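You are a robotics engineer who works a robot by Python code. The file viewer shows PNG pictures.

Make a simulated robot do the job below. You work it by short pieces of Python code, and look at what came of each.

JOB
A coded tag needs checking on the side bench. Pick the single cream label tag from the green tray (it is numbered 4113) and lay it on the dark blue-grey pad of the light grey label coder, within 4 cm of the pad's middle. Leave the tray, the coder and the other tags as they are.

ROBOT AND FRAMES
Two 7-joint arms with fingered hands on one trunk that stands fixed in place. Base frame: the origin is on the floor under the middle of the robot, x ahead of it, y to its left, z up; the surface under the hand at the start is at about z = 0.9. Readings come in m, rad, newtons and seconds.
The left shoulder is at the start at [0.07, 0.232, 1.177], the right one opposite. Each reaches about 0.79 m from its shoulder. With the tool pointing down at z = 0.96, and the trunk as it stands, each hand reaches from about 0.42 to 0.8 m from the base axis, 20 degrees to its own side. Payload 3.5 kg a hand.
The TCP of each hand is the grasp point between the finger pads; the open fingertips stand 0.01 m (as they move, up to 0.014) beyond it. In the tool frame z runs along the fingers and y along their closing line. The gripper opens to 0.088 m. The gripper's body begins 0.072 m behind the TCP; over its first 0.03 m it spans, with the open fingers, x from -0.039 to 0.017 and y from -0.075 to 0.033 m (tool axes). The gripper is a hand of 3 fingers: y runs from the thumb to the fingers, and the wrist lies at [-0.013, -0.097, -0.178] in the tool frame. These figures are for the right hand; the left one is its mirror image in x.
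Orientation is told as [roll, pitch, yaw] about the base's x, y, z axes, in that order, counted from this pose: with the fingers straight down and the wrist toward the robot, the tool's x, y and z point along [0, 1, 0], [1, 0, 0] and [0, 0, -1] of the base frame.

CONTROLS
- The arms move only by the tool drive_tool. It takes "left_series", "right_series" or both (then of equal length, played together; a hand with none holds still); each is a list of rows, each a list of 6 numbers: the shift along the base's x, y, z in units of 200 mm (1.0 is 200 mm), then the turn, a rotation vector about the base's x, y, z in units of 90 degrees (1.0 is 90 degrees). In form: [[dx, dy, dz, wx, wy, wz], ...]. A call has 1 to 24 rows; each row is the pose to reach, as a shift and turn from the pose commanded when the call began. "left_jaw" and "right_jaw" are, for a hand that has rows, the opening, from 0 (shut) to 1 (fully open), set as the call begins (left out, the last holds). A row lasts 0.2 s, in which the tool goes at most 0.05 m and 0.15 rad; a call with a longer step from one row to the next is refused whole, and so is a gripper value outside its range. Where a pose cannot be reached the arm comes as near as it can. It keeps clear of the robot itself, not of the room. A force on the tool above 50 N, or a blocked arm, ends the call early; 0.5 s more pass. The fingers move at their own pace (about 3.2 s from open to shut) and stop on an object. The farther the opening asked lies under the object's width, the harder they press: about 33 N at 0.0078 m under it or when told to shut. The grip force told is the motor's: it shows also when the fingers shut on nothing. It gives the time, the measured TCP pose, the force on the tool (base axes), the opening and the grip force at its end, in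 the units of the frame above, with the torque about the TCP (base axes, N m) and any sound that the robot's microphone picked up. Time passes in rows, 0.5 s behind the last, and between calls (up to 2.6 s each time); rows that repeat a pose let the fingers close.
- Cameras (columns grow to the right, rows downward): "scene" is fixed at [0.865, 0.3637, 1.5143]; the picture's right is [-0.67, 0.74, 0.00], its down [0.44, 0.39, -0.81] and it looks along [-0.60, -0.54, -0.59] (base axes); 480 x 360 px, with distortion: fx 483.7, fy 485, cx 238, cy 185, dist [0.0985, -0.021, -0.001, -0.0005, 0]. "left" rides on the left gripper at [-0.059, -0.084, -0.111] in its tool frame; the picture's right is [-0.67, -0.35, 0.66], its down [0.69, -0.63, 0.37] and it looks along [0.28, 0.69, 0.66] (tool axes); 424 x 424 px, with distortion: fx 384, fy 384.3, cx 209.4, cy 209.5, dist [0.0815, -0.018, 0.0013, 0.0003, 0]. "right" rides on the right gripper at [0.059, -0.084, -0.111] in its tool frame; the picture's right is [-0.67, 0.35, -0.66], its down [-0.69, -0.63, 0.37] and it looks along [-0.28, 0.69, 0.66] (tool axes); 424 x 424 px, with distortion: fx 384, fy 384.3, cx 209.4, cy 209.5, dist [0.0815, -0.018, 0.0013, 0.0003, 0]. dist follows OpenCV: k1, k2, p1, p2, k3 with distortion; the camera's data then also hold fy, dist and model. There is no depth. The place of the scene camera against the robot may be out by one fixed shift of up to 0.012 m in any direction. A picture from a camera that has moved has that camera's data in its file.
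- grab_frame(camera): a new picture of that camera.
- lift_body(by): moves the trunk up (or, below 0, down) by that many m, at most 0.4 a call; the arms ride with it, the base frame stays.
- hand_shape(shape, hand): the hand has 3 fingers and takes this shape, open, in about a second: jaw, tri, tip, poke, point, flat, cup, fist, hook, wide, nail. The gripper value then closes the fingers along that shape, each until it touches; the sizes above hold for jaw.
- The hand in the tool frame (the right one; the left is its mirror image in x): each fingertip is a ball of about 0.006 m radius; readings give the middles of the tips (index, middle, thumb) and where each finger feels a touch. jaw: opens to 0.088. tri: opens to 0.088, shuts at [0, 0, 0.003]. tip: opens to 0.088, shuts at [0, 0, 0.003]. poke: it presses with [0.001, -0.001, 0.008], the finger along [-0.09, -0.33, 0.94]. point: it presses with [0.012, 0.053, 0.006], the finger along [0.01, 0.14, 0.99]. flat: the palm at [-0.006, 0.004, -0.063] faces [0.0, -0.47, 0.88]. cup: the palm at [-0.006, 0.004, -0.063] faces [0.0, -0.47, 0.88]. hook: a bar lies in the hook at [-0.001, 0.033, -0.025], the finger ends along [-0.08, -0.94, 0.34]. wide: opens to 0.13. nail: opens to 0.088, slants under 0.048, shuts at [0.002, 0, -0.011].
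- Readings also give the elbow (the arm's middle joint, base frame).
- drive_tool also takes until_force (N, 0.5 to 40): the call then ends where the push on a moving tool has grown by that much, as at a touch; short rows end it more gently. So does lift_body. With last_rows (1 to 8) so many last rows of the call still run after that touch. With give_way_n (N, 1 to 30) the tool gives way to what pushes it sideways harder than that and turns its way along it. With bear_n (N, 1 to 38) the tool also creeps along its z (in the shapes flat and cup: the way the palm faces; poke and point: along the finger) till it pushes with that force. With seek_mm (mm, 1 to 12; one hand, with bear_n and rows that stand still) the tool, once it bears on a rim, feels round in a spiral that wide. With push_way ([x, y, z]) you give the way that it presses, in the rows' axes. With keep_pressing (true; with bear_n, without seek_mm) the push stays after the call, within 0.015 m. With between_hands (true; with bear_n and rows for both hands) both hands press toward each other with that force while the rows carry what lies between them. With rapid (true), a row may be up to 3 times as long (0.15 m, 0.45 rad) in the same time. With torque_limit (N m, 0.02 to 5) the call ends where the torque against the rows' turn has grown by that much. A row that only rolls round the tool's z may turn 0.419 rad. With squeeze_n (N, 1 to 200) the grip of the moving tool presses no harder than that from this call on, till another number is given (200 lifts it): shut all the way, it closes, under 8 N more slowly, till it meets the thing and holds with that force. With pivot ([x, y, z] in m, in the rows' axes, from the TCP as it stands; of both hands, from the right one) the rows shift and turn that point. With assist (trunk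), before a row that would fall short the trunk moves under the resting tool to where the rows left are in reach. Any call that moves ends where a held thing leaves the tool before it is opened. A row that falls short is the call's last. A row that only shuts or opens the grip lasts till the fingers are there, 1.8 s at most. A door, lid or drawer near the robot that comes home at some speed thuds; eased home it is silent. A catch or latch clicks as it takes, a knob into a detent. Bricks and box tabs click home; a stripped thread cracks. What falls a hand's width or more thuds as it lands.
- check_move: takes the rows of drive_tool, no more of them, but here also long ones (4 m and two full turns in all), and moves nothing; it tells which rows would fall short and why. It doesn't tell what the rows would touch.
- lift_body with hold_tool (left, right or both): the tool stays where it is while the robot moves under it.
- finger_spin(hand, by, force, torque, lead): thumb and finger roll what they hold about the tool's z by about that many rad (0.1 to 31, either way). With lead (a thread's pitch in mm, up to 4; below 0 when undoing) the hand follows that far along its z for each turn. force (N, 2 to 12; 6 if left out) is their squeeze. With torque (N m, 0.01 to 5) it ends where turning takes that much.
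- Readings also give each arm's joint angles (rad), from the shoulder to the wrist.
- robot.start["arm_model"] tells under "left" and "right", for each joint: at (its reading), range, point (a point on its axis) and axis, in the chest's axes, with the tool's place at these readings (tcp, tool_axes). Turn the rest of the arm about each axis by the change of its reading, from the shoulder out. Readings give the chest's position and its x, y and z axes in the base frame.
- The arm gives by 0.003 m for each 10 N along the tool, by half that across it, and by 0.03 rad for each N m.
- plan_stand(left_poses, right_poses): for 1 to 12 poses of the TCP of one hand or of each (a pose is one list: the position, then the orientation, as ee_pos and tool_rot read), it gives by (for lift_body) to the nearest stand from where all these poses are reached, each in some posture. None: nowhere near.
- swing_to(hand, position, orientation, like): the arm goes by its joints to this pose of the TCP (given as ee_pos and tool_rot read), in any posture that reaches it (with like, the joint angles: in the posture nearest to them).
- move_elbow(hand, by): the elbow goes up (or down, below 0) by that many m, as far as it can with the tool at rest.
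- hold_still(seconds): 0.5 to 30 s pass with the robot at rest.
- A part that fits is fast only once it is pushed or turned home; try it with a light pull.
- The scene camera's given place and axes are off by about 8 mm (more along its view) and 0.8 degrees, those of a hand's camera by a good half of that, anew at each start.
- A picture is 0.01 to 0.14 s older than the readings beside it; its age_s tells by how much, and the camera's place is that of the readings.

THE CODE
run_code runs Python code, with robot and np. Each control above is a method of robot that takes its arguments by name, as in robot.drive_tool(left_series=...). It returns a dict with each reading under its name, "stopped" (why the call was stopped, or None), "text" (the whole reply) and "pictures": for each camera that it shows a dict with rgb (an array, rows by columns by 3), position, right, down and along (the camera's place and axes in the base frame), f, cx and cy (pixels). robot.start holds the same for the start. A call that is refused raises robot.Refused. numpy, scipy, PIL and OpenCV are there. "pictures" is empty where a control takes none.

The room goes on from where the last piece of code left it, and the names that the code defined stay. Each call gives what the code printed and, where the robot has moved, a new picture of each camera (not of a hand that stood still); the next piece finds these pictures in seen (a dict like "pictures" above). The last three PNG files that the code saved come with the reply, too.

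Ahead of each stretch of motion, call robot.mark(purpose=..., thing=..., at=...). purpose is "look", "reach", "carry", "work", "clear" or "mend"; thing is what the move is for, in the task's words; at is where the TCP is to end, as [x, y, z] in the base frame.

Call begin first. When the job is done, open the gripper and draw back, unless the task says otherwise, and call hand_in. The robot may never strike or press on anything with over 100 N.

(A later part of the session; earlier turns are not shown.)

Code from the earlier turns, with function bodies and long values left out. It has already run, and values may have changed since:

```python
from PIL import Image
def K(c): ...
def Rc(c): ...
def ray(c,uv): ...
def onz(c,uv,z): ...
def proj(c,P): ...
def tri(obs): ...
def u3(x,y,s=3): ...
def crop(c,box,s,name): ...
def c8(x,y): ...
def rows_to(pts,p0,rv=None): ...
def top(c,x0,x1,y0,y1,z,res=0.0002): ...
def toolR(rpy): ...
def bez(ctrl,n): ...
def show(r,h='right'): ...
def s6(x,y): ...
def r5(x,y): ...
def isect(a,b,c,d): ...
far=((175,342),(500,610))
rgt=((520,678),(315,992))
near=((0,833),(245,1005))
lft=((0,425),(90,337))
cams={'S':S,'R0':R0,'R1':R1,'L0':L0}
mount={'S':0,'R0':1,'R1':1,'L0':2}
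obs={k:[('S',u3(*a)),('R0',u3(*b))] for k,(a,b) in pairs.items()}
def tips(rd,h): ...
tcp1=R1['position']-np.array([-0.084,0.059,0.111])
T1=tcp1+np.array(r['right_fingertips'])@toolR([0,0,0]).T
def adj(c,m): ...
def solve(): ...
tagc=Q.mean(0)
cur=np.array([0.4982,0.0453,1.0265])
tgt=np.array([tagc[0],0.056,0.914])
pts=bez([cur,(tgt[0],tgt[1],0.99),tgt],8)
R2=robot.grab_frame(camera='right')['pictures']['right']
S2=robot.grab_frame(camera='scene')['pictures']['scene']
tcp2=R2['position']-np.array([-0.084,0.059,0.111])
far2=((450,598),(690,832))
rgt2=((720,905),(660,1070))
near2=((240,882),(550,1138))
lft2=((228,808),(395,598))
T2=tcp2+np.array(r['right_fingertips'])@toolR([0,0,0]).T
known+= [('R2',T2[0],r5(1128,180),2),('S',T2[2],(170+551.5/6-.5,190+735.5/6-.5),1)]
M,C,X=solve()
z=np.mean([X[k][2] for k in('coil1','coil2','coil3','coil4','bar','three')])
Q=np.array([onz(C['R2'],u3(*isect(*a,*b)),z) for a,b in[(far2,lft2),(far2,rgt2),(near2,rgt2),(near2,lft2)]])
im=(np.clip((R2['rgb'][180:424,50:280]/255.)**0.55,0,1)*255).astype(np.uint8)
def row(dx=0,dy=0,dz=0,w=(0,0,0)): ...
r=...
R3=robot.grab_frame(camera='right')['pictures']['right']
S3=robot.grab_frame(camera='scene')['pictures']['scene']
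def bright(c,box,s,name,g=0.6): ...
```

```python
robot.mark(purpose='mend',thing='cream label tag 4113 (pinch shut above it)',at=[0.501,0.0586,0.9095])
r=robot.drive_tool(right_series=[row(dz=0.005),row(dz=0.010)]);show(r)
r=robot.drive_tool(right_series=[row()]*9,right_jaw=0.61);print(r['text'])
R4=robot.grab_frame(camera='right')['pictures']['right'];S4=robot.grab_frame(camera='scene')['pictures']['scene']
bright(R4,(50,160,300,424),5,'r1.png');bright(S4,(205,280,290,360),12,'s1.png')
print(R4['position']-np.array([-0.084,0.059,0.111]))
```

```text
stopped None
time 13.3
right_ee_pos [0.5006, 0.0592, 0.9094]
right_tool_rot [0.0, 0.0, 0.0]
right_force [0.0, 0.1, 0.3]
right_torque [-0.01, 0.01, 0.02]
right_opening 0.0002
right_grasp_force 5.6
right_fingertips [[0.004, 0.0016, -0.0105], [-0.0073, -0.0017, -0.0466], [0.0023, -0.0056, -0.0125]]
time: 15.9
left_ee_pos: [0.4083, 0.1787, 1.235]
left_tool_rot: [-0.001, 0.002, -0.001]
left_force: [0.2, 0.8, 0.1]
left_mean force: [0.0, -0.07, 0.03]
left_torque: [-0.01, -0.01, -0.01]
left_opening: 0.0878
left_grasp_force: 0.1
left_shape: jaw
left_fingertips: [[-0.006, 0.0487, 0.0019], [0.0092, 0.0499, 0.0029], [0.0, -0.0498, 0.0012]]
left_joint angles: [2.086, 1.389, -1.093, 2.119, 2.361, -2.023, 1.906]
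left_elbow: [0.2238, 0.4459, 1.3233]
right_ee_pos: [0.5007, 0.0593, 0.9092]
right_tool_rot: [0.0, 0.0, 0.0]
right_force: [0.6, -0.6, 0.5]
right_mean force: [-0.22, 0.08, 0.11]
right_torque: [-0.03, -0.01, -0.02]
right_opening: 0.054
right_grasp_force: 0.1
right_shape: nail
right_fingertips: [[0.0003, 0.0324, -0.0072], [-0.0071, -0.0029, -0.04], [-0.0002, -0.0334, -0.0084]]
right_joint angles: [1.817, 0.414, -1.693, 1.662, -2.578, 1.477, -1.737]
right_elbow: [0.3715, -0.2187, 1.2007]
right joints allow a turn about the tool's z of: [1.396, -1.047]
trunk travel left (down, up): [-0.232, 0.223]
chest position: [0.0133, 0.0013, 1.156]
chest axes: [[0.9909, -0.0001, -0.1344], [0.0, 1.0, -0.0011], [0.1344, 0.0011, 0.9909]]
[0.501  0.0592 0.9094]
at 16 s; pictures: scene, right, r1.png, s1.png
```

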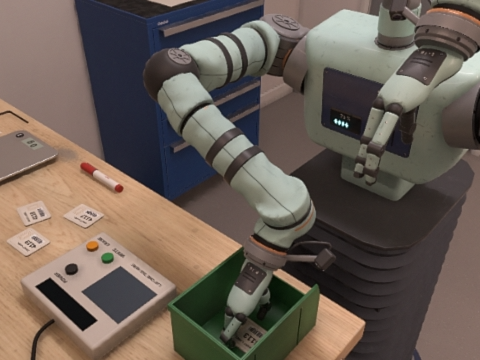

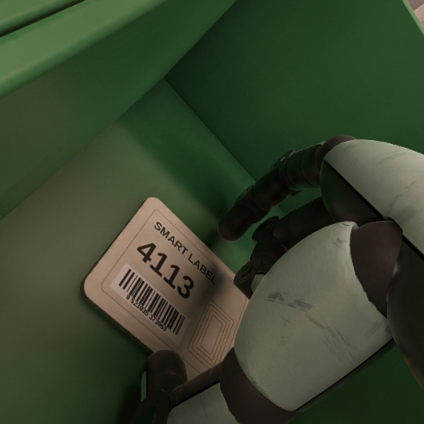

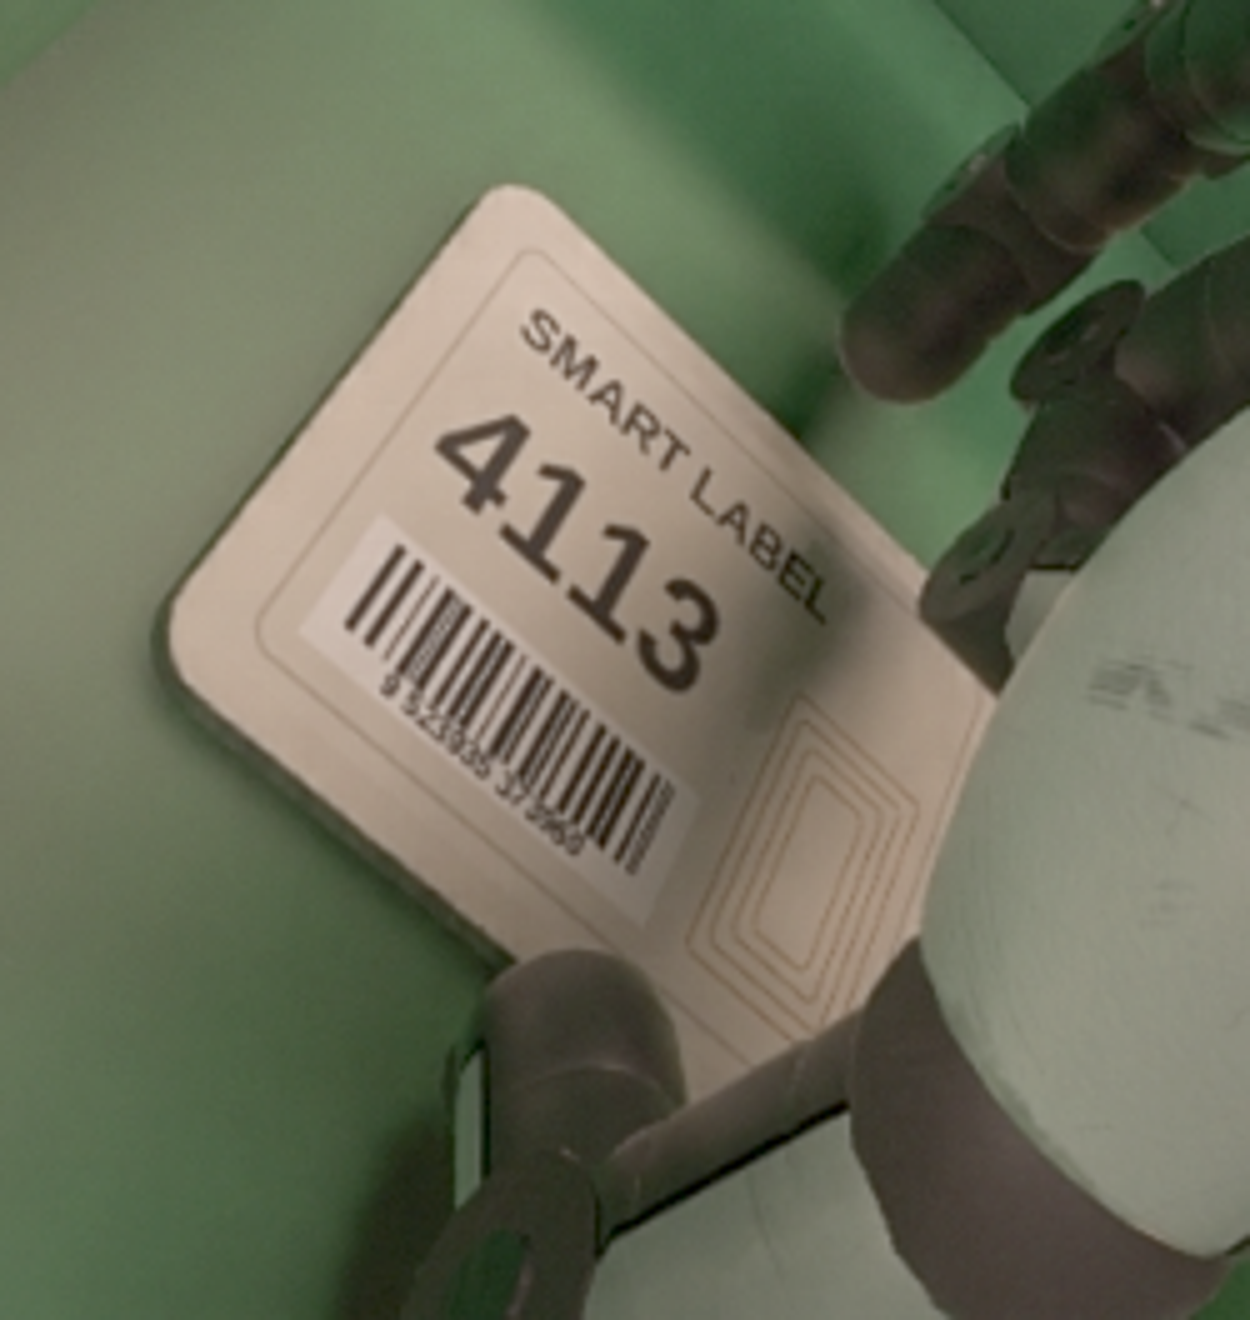

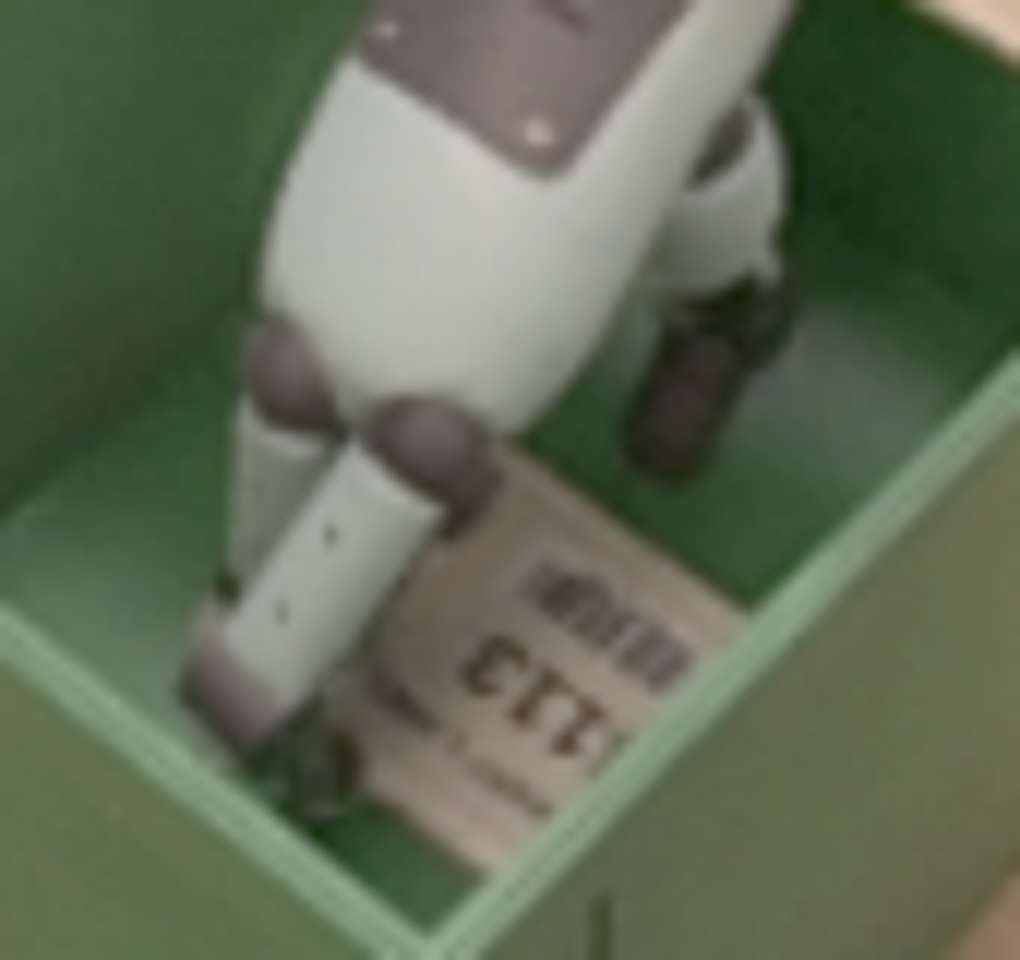

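```python
def brief(r):
    print('stopped',r['stopped']);print('\n'.join(l for l in r['text'].split('\n') if not l.startswith(('left_','chest','trunk','right_joint','right_elbow','right joints','right_shape'))));print()
robot.mark(purpose='reach',thing='cream label tag 4113 in the green tray',at=[0.501,0.0595,0.899])
r=robot.drive_tool(right_series=[row(0.0003,0.0003,-0.003)]*6,bear_n=4);brief(r)
r=robot.drive_tool(right_series=[row()]*6,right_jaw=0.57,bear_n=4);brief(r)
R5=robot.grab_frame(camera='right')['pictures']['right'];S5=robot.grab_frame(camera='scene')['pictures']['scene']
bright(R5,(50,160,300,424),5,'r1.png');bright(S5,(205,280,290,360),12,'s1.png')
```

```text
stopped None
time: 17.5
right_ee_pos: [0.5013, 0.0589, 0.9025]
right_tool_rot: [0.0, -0.001, 0.0]
right_force: [-0.5, -0.5, 3.7]
right_mean force: [0.24, 0.17, 2.18]
right_torque: [0.0, -0.02, 0.0]
right_opening: 0.0534
right_grasp_force: 0.1
right_fingertips: [[-0.0002, 0.033, -0.0086], [-0.0071, -0.0029, -0.04], [-0.0002, -0.0334, -0.0084]]
right_touch: [[0.0016, 0.0319, -0.0006], -, [-0.0022, -0.0304, -0.001]]

stopped None
time: 19.4
right_ee_pos: [0.5002, 0.0589, 0.9009]
right_tool_rot: [0.0, 0.002, 0.0]
right_force: [0.2, -0.1, 2.0]
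right_mean force: [-0.01, 0.03, 2.84]
right_torque: [0.0, 0.07, -0.02]
right_opening: 0.05
right_grasp_force: 0.7
right_fingertips: [[-0.0003, 0.0297, -0.0102], [-0.0072, -0.0034, -0.0426], [-0.0007, -0.0295, -0.0103]]
right_touch: [[0.0026, 0.0285, -0.0029], -, [-0.0035, -0.0268, -0.0014]]
at 19 s; pictures: scene, right, r1.png, s1.png
```

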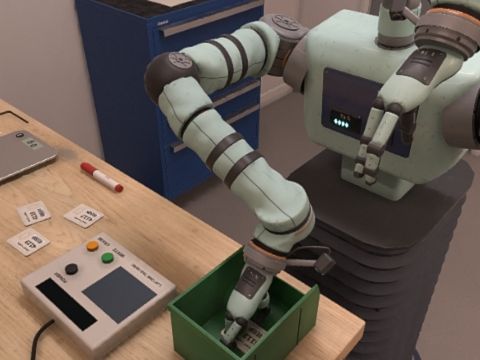

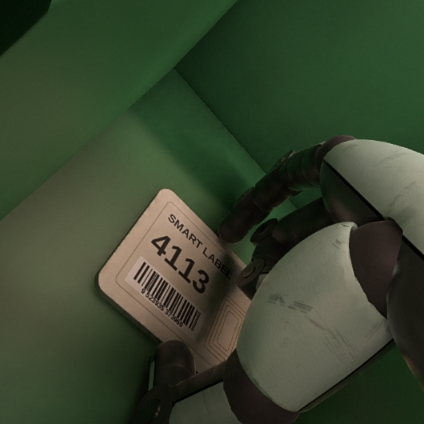

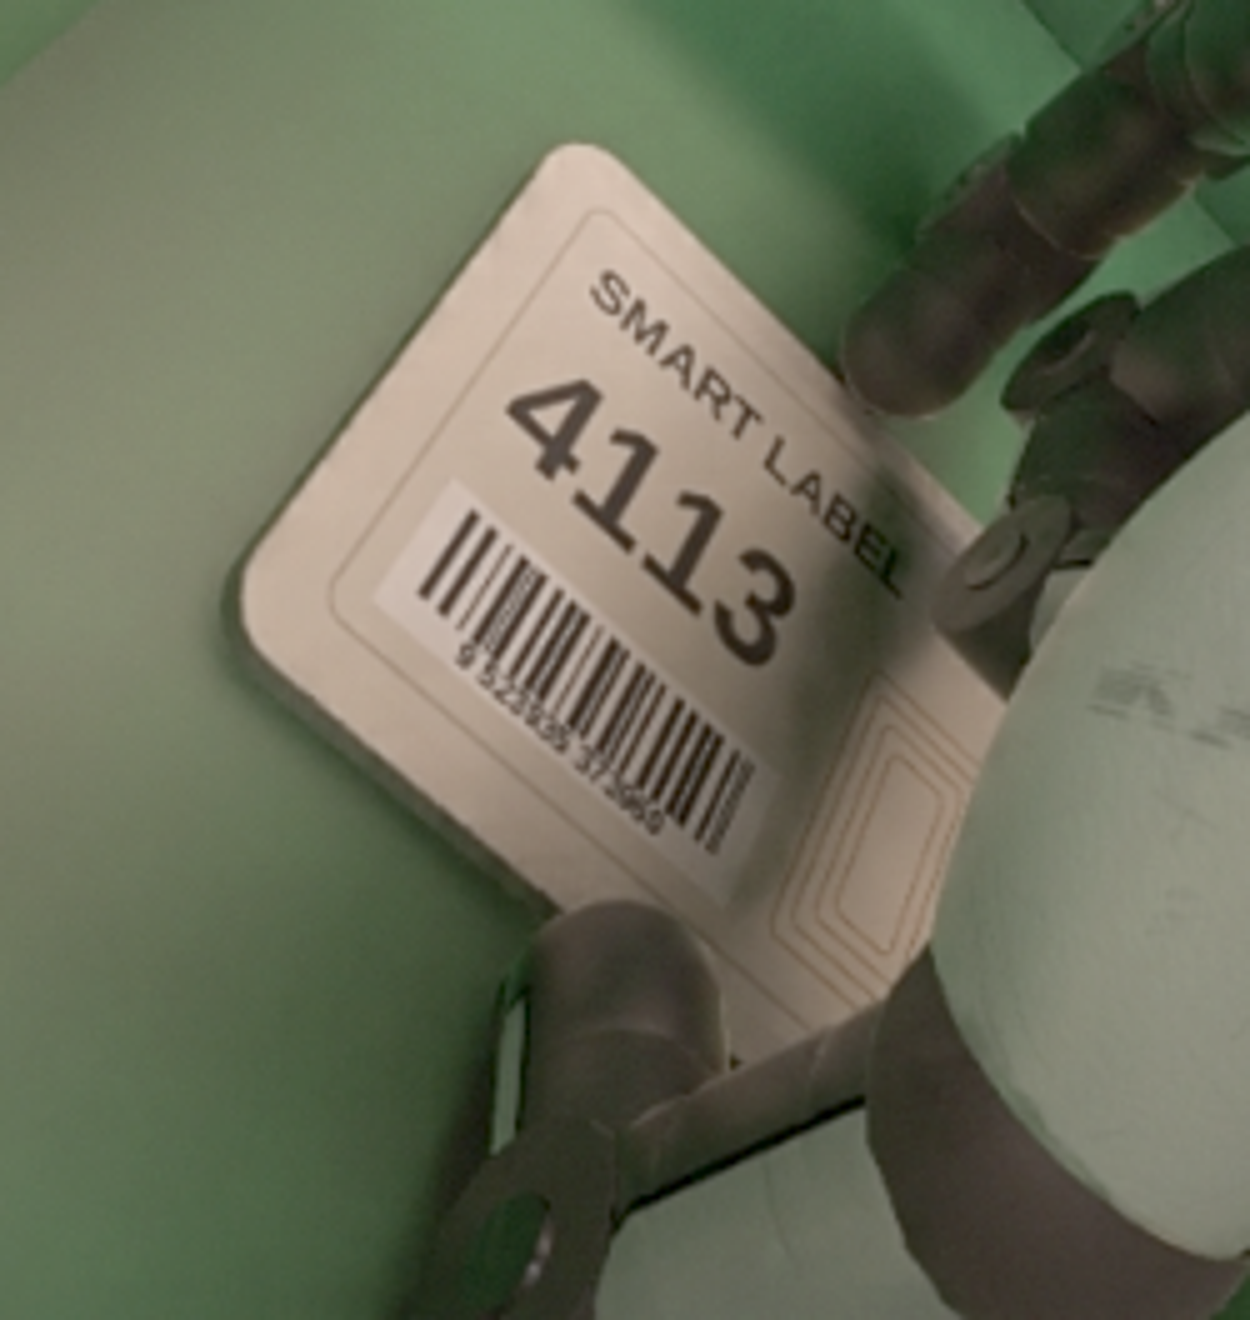

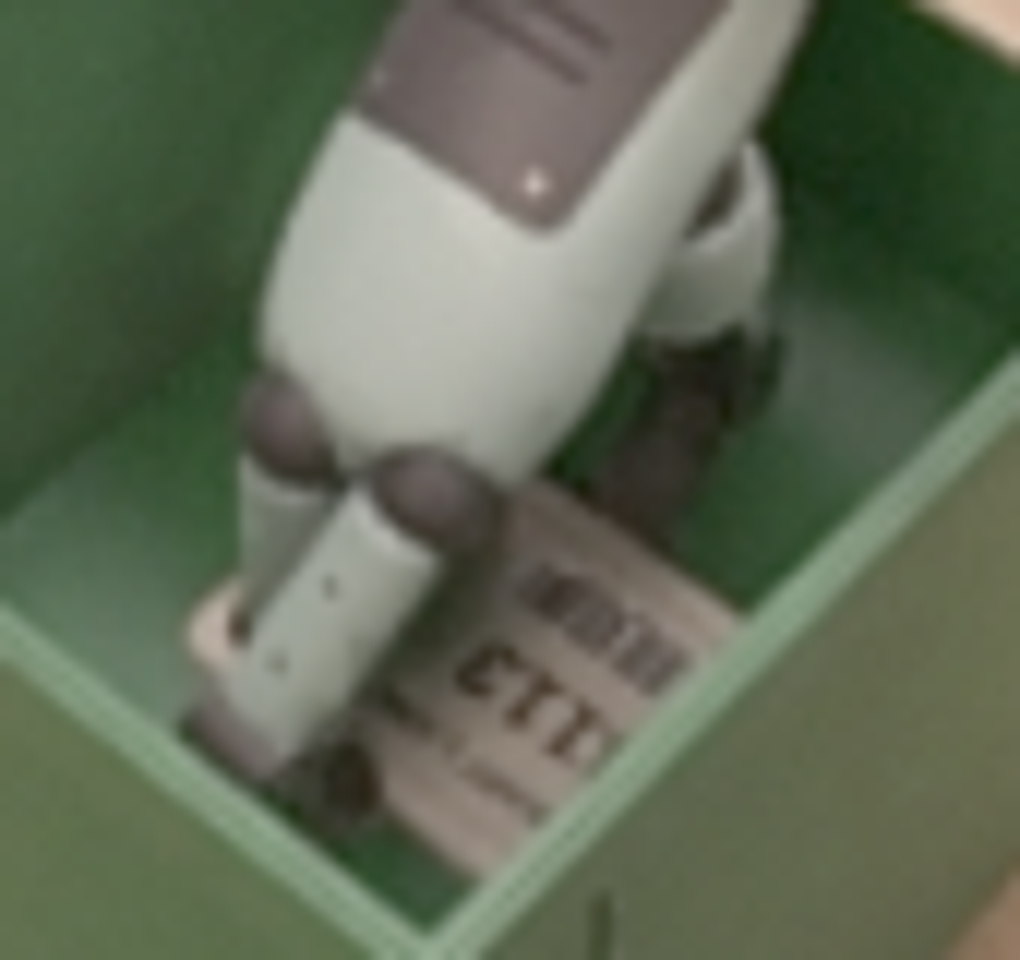

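```python
r=robot.drive_tool(right_series=[row()]*4,right_jaw=0,squeeze_n=5,bear_n=3);brief(r)
R6=robot.grab_frame(camera='right')['pictures']['right'];S6=robot.grab_frame(camera='scene')['pictures']['scene']
bright(R6,(50,160,300,424),5,'r1.png');bright(S6,(205,280,290,360),12,'s1.png')
```

```text
stopped None
time: 21.0
right_ee_pos: [0.4998, 0.0592, 0.9004]
right_tool_rot: [0.0, 0.0, 0.0]
right_force: [-0.9, -0.5, 2.1]
right_mean force: [-0.2, -0.35, 2.86]
right_torque: [-0.01, -0.02, 0.02]
right_opening: 0.0429
right_grasp_force: 4.9
right_fingertips: [[-0.0004, 0.0272, -0.0103], [-0.0074, -0.0031, -0.0476], [-0.0006, -0.0289, -0.0108]]
right_touch: [[-0.0018, 0.0245, -0.0056], -, [-0.0026, -0.0253, -0.0048]]
at 21 s; pictures: scene, right, r1.png, s1.png
```

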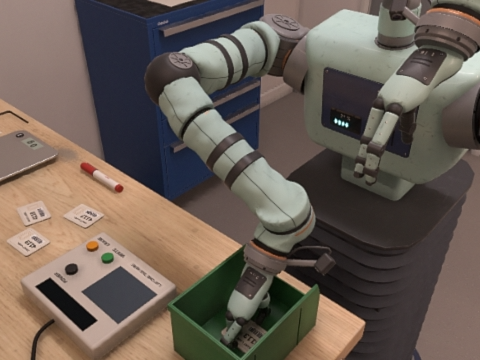

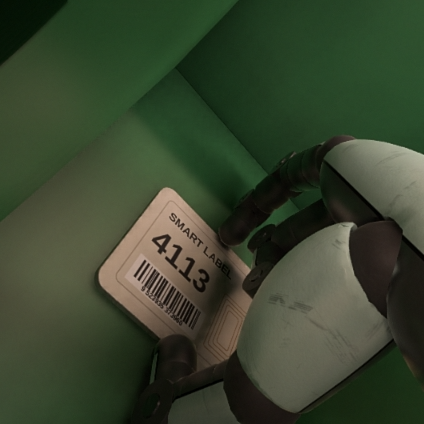

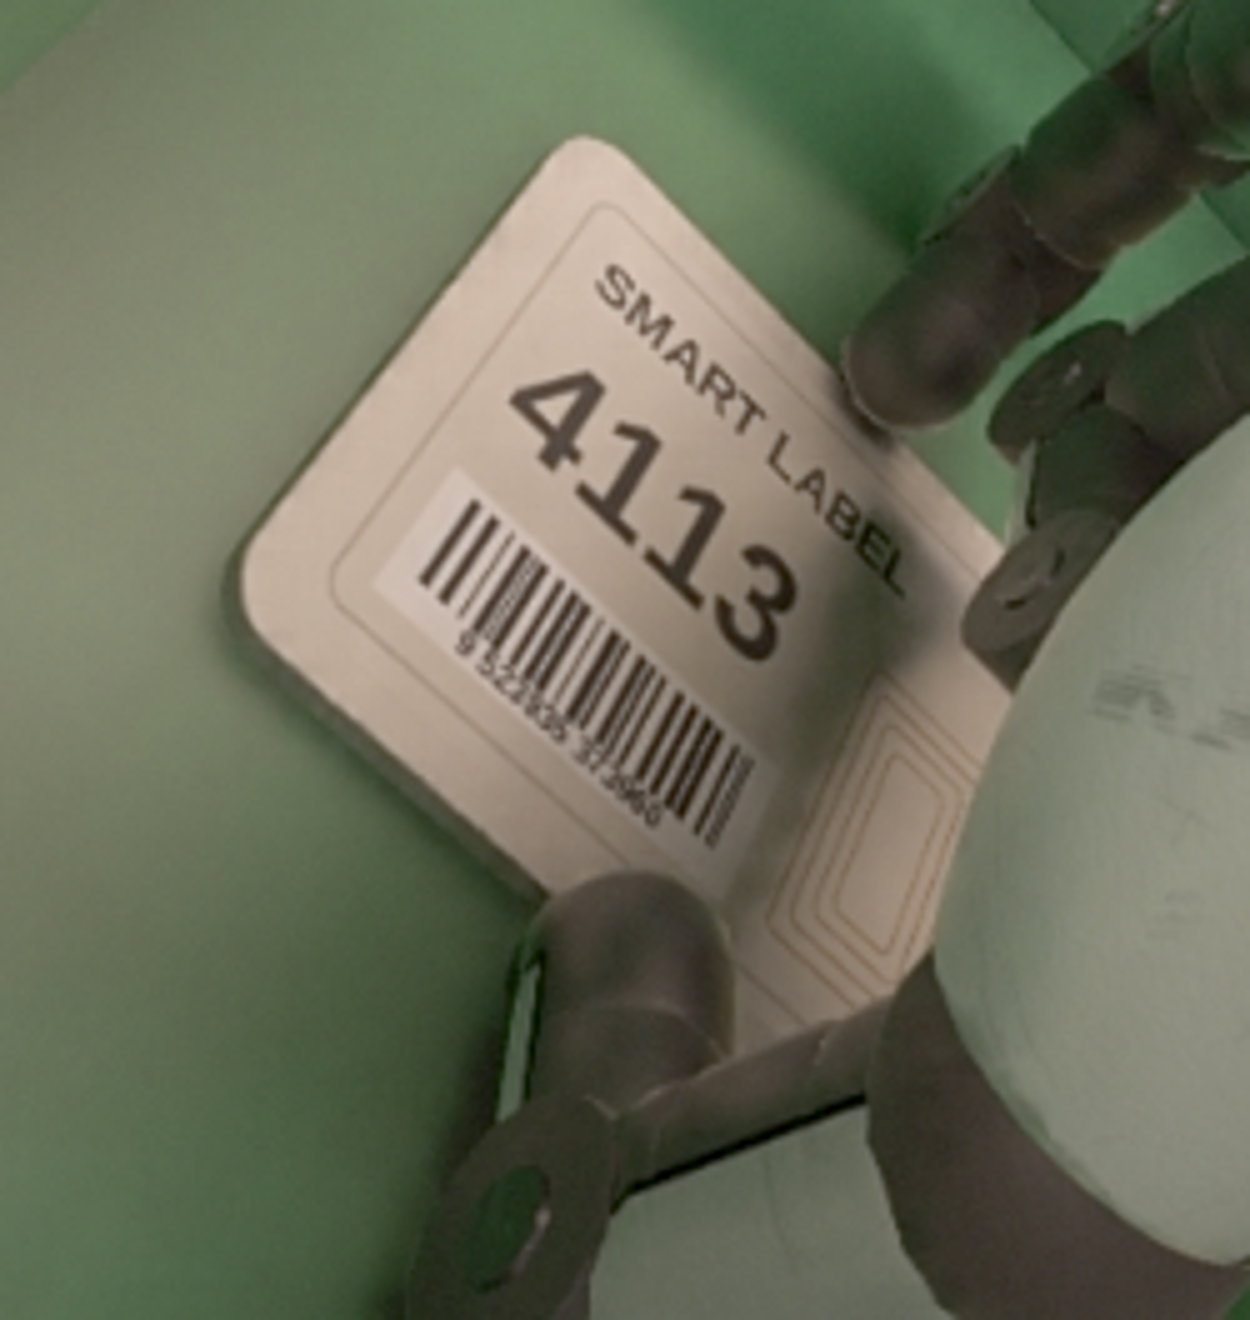

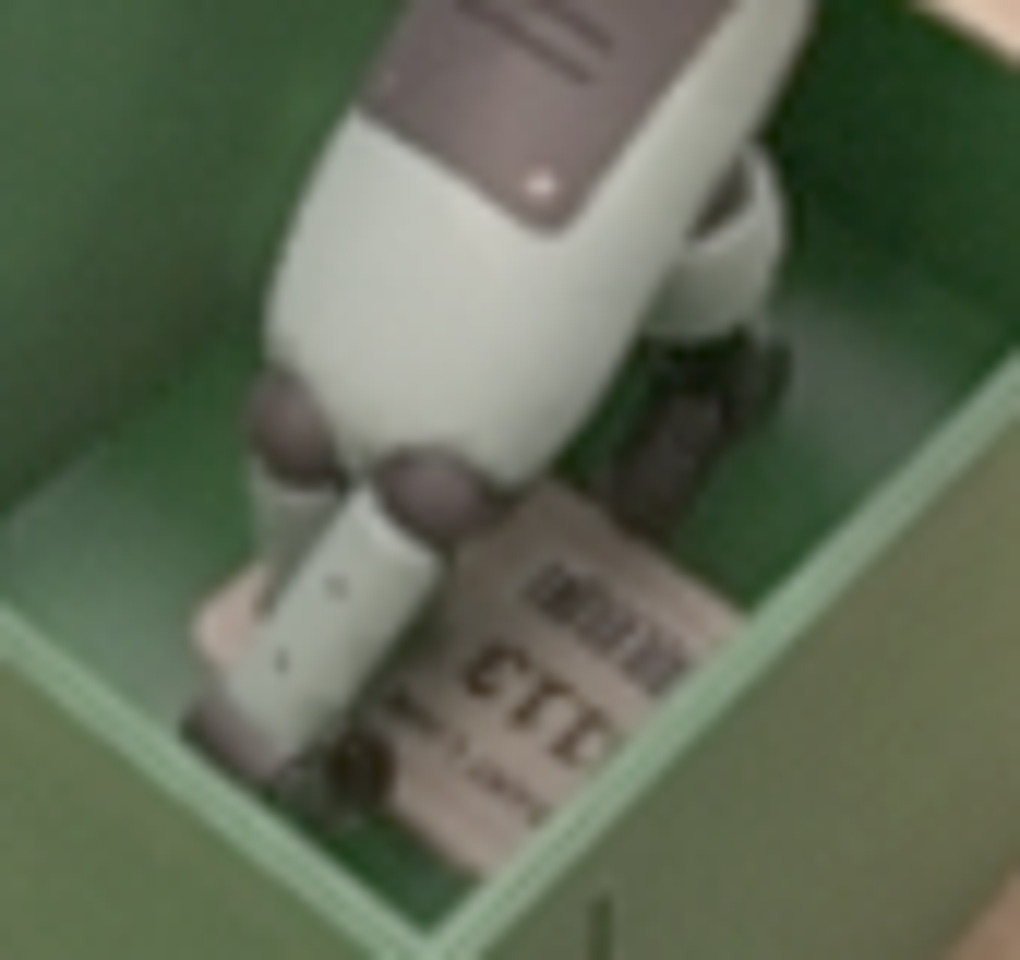

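```python
robot.mark(purpose='carry',thing='cream label tag 4113 to the pad of the label coder',at=[0.594,-0.126,0.935])
r=robot.drive_tool(right_series=[row(dz=d) for d in (0.004,0.011,0.019,0.027,0.035)]);brief(r)
R7=robot.grab_frame(camera='right')['pictures']['right'];S7=robot.grab_frame(camera='scene')['pictures']['scene']
bright(R7,(50,160,300,424),5,'r1.png');bright(S7,(205,270,290,360),12,'s1.png')
```

```text
stopped None
time: 22.4
right_ee_pos: [0.4991, 0.0585, 0.9342]
right_tool_rot: [0.0, 0.0, 0.0]
right_force: [-0.4, 0.7, 0.1]
right_torque: [0.01, 0.0, -0.03]
right_opening: 0.0429
right_grasp_force: 4.6
right_fingertips: [[0.0007, 0.0273, -0.0107], [-0.0073, -0.0019, -0.0478], [0.0, -0.0283, -0.0112]]
right_touch: [[-0.0027, 0.025, -0.0056], -, [-0.0033, -0.0248, -0.0037]]
at 22 s; pictures: scene, right, r1.png, s1.png
```

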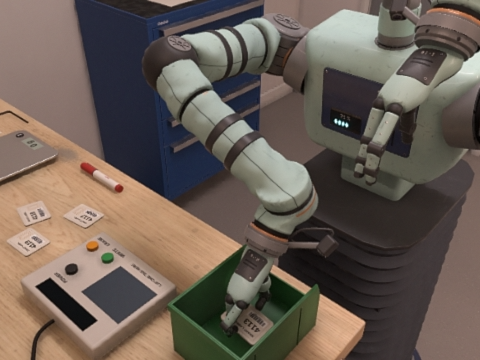

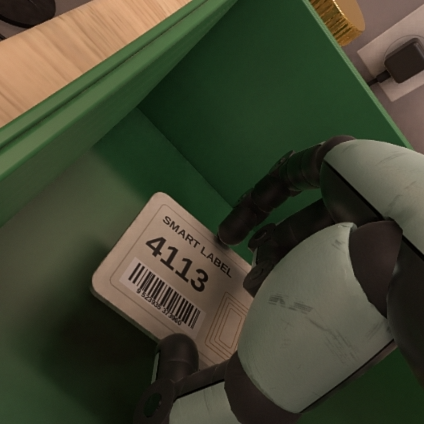

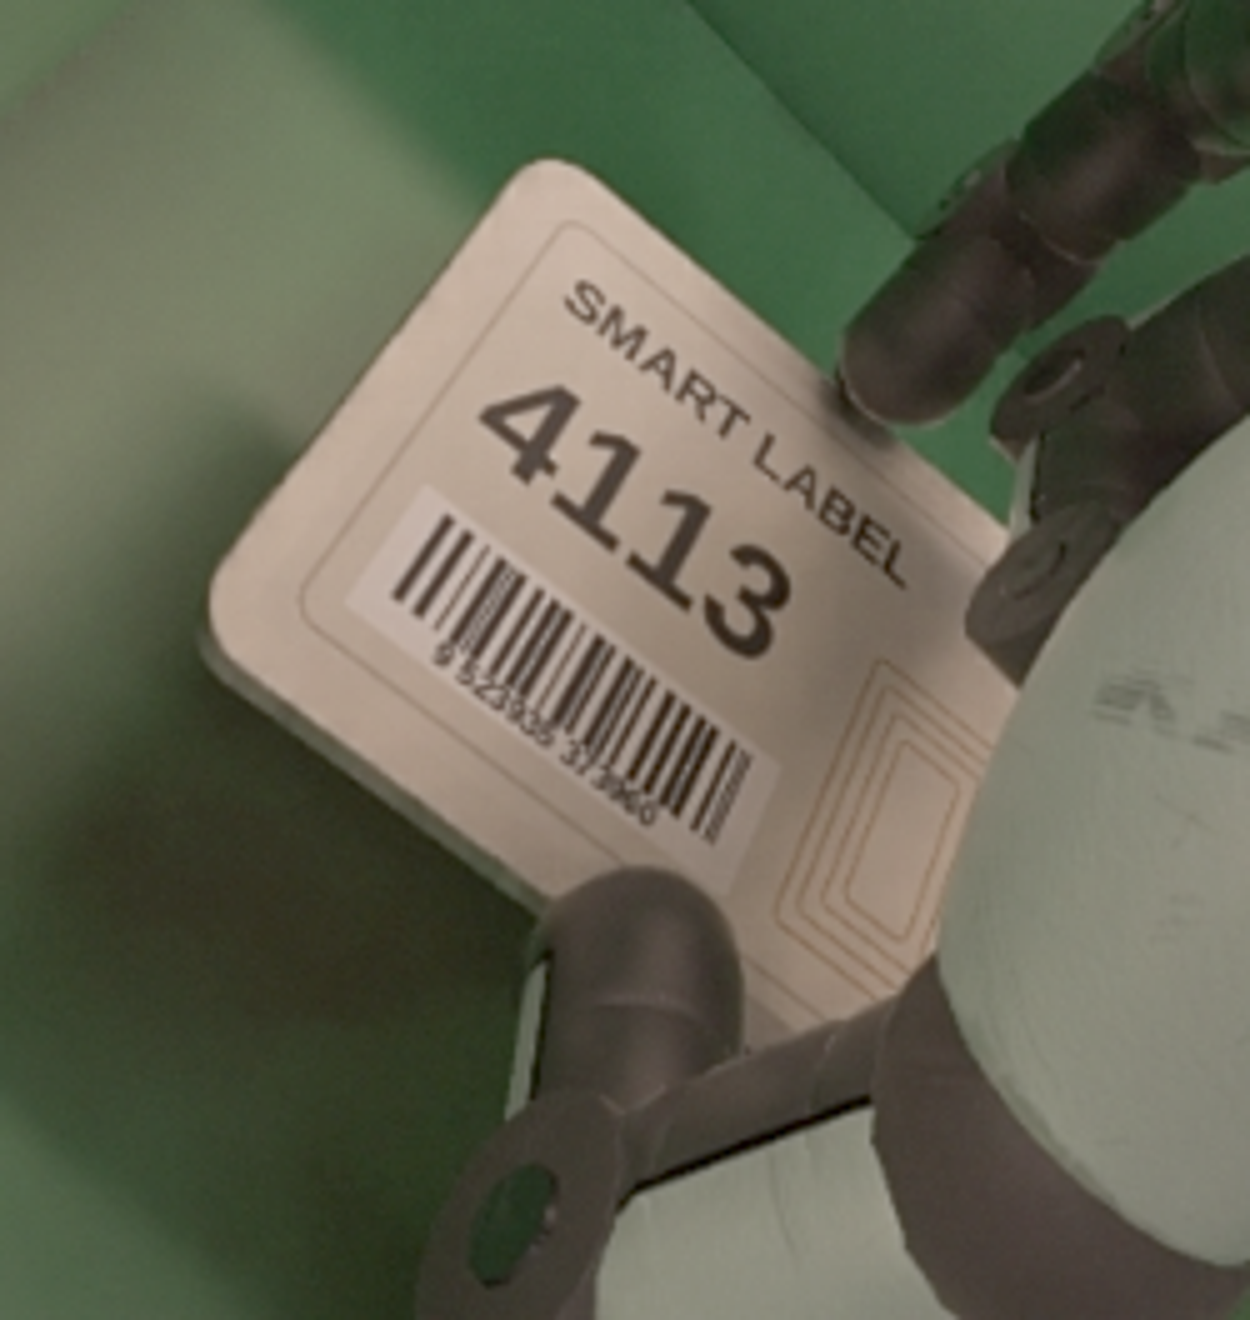

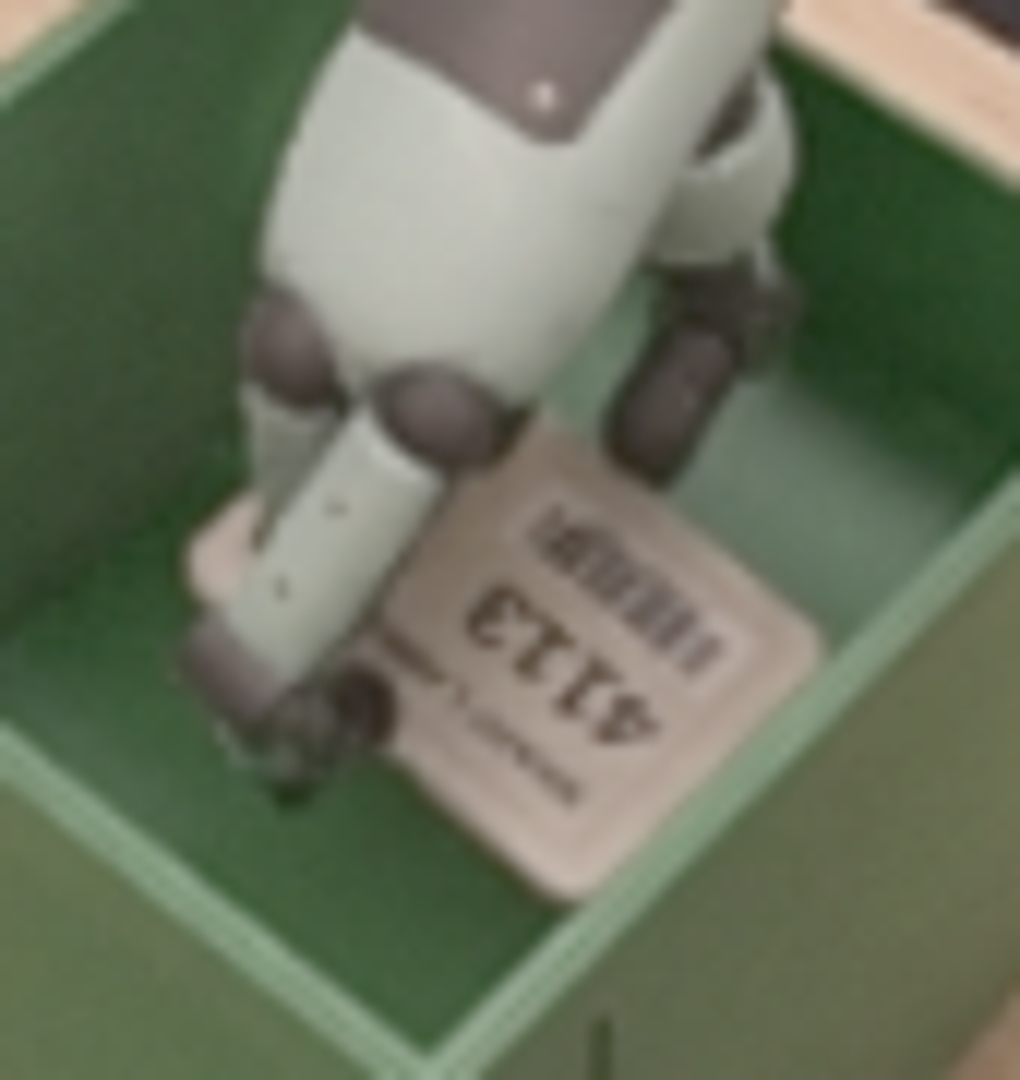

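```python
cur=R7['position']-np.array([-0.084,0.059,0.111])
end=np.array([0.5935,-0.127,0.953])
ctrl=[cur,(cur[0],cur[1],1.07),(0.505,0.05,1.11),(0.585,-0.115,1.08),(end[0],end[1],1.05),end]
d=bez(ctrl,200);m=(d[:,1]<0.036)&(d[:,1]>-0.046);print('min z over wall',d[m,2].min(),d[:,2].max())
pts=bez(ctrl,20);print(np.linalg.norm(np.diff(pts,axis=0),axis=1).max())
assert d[m,2].min()>1.03
chk=robot.check_move(right_series=rows_to(pts,cur));print(chk['text']);assert 'every row is in reach' in chk['text']
r=robot.drive_tool(right_series=rows_to(pts,cur));brief(r)
R8=robot.grab_frame(camera='right')['pictures']['right'];S8=robot.grab_frame(camera='scene')['pictures']['scene']
bright(R8,(0,0,424,424),3,'r1.png',0.8);bright(S8,(10,200,200,360),6,'s1.png',0.8)
print(R8['position']-np.array([-0.084,0.059,0.111]))
```

```text
min z over wall 1.053695988053954 1.0751257255658537
0.030455305498648153
every row is in reach
right fingertips at the last pose, as now bent (base frame): [[0.62, -0.128, 0.964], [0.59, -0.136, 1.001], [0.564, -0.129, 0.964]]
stopped None
time: 26.9
right_ee_pos: [0.5928, -0.1299, 0.953]
right_tool_rot: [0.0, 0.0, 0.0]
right_force: [0.3, -0.5, -0.9]
right_torque: [0.02, -0.02, 0.02]
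right_opening: 0.043
right_grasp_force: 5.4
right_fingertips: [[0.0007, 0.0273, -0.0107], [-0.0073, -0.0019, -0.0478], [0.0, -0.0283, -0.0112]]
right_touch: [[-0.0031, 0.0251, -0.0052], -, [-0.0026, -0.0247, -0.0036]]

[ 0.5932 -0.1302  0.9524]
at 27 s; pictures: scene, right, r1.png, s1.png
```

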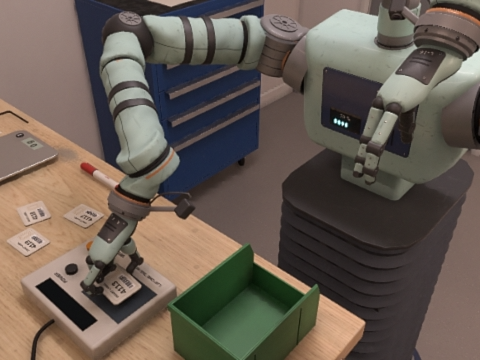

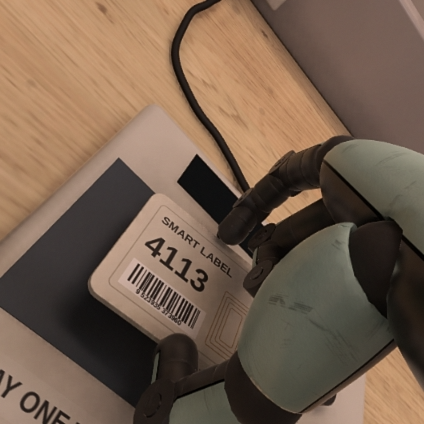

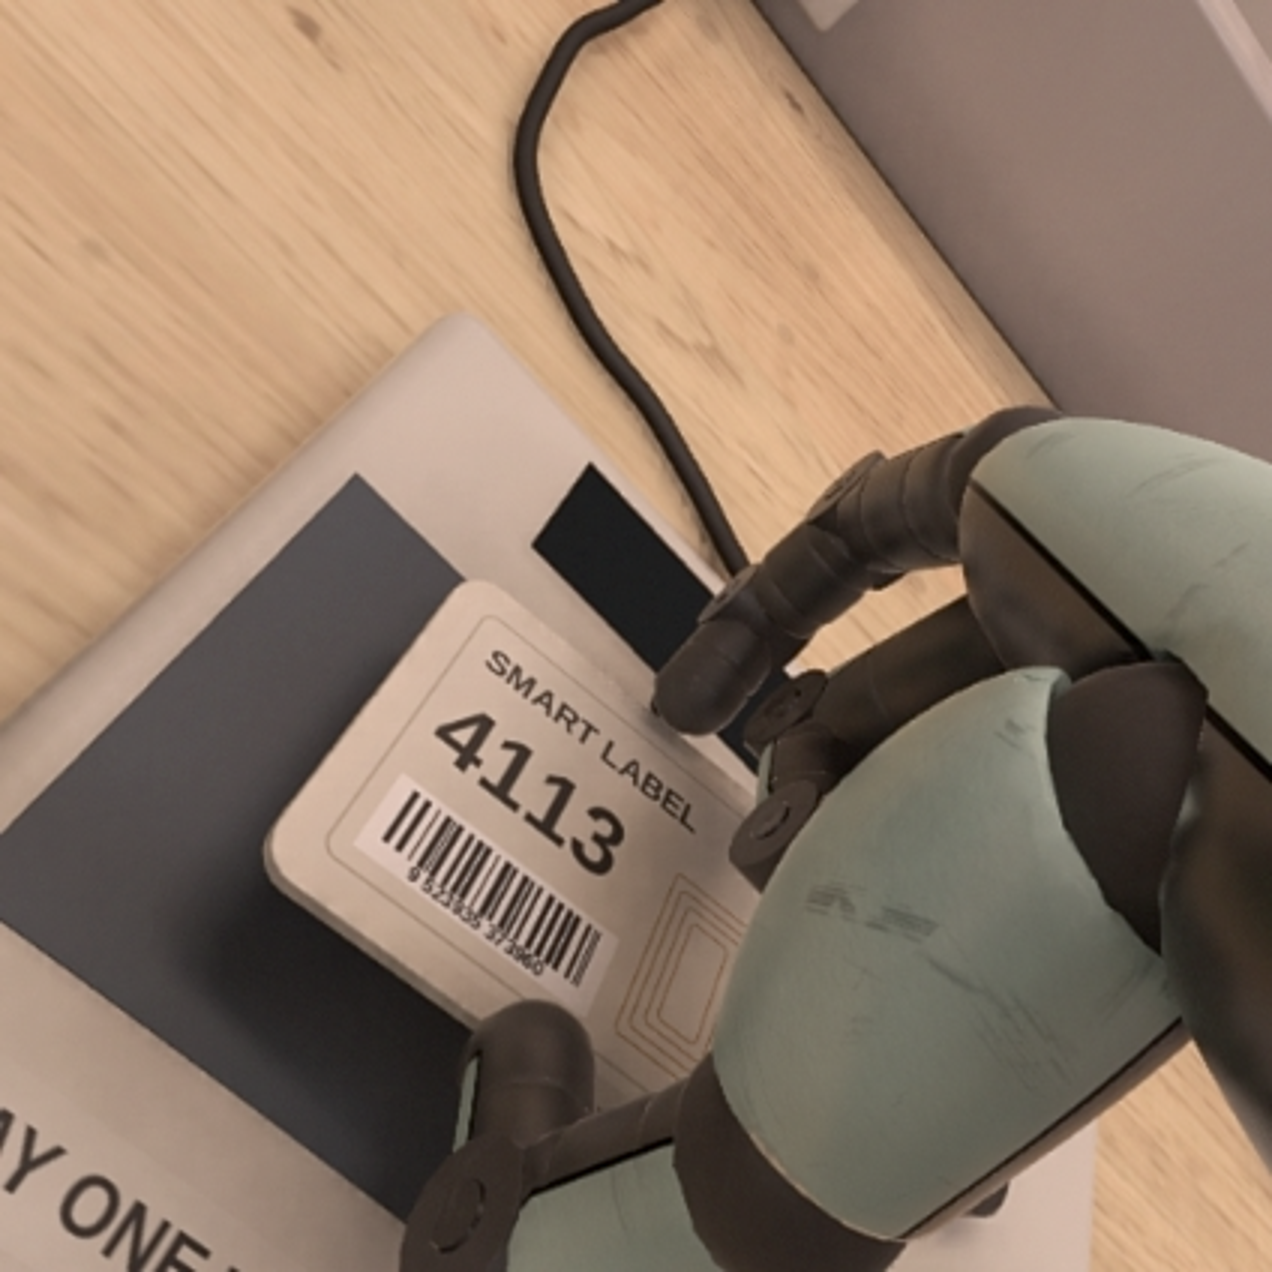

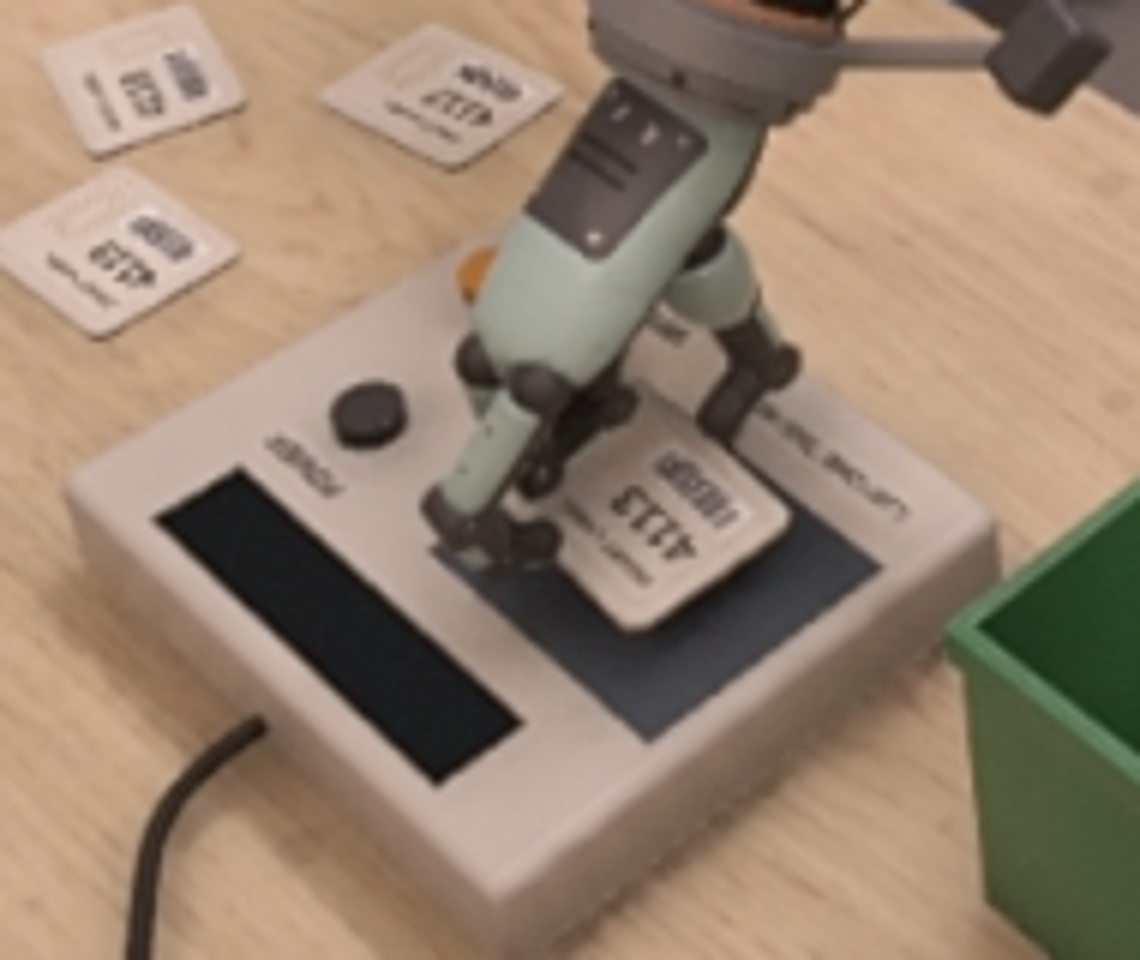

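```python
c8r=adj(R8,M[1])
for k,uv in dict(pad_c=(356,472),disp3=(590,461),disp4=(531,544)).items():
    print(k,tri([(C[c],p) for c,p in obs[k]]+[(c8r,u3(*uv))]))
padc=(X['pad_a']+X['pad_c'])/2;print(padc)
dzs=[-0.004,-0.008,-0.011,-0.0135,-0.0155,-0.017,-0.0185,-0.020,-0.0215,-0.023]
r=robot.drive_tool(right_series=[row(0,min(0.003,0.001*(i+1)),d) for i,d in enumerate(dzs)],until_force=2);brief(r)
R9=robot.grab_frame(camera='right')['pictures']['right'];S9=robot.grab_frame(camera='scene')['pictures']['scene']
bright(R9,(0,0,424,424),3,'r1.png',0.8);bright(S9,(10,200,200,360),6,'s1.png',0.8)
```

```text
pad_c (array([ 0.6299, -0.0791,  0.938 ]), [0.00025481883230340705, 0.0005167442389254302, 0.0007218655033977113])
disp3 (array([ 0.6706, -0.1061,  0.9375]), [0.00040922671879587585, 0.0003116043006634671, 0.0006842521222926755])
disp4 (array([ 0.6461, -0.1063,  0.9373]), [0.0007442980367993368, 0.0003135795729435763, 0.0009769663891012598])
[ 0.5934 -0.1258  0.9374]
stopped stopped in row 9 (right hand): the force on the tool changed by as much as was asked; the commanded pose now lies on the row's line, as far along as the tool got
time: 29.2
right_ee_pos: [0.5913, -0.127, 0.9352]
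right_tool_rot: [0.0, 0.0, 0.0]
right_force: [-0.4, 0.0, 0.0]
right_torque: [-0.01, -0.01, 0.0]
right_opening: 0.0431
right_grasp_force: 5.0
right_fingertips: [[0.0007, 0.0273, -0.0107], [-0.0073, -0.0019, -0.0478], [0.0, -0.0283, -0.0112]]
right_touch: [[-0.0022, 0.0261, -0.0053], -, [-0.0037, -0.0238, -0.0038]]
stopped in row 9 (right hand): the force on the tool changed by as much as was asked; the commanded pose now lies on the row's line, as far along as the tool got
at 29 s; pictures: scene, right, r1.png, s1.png
```

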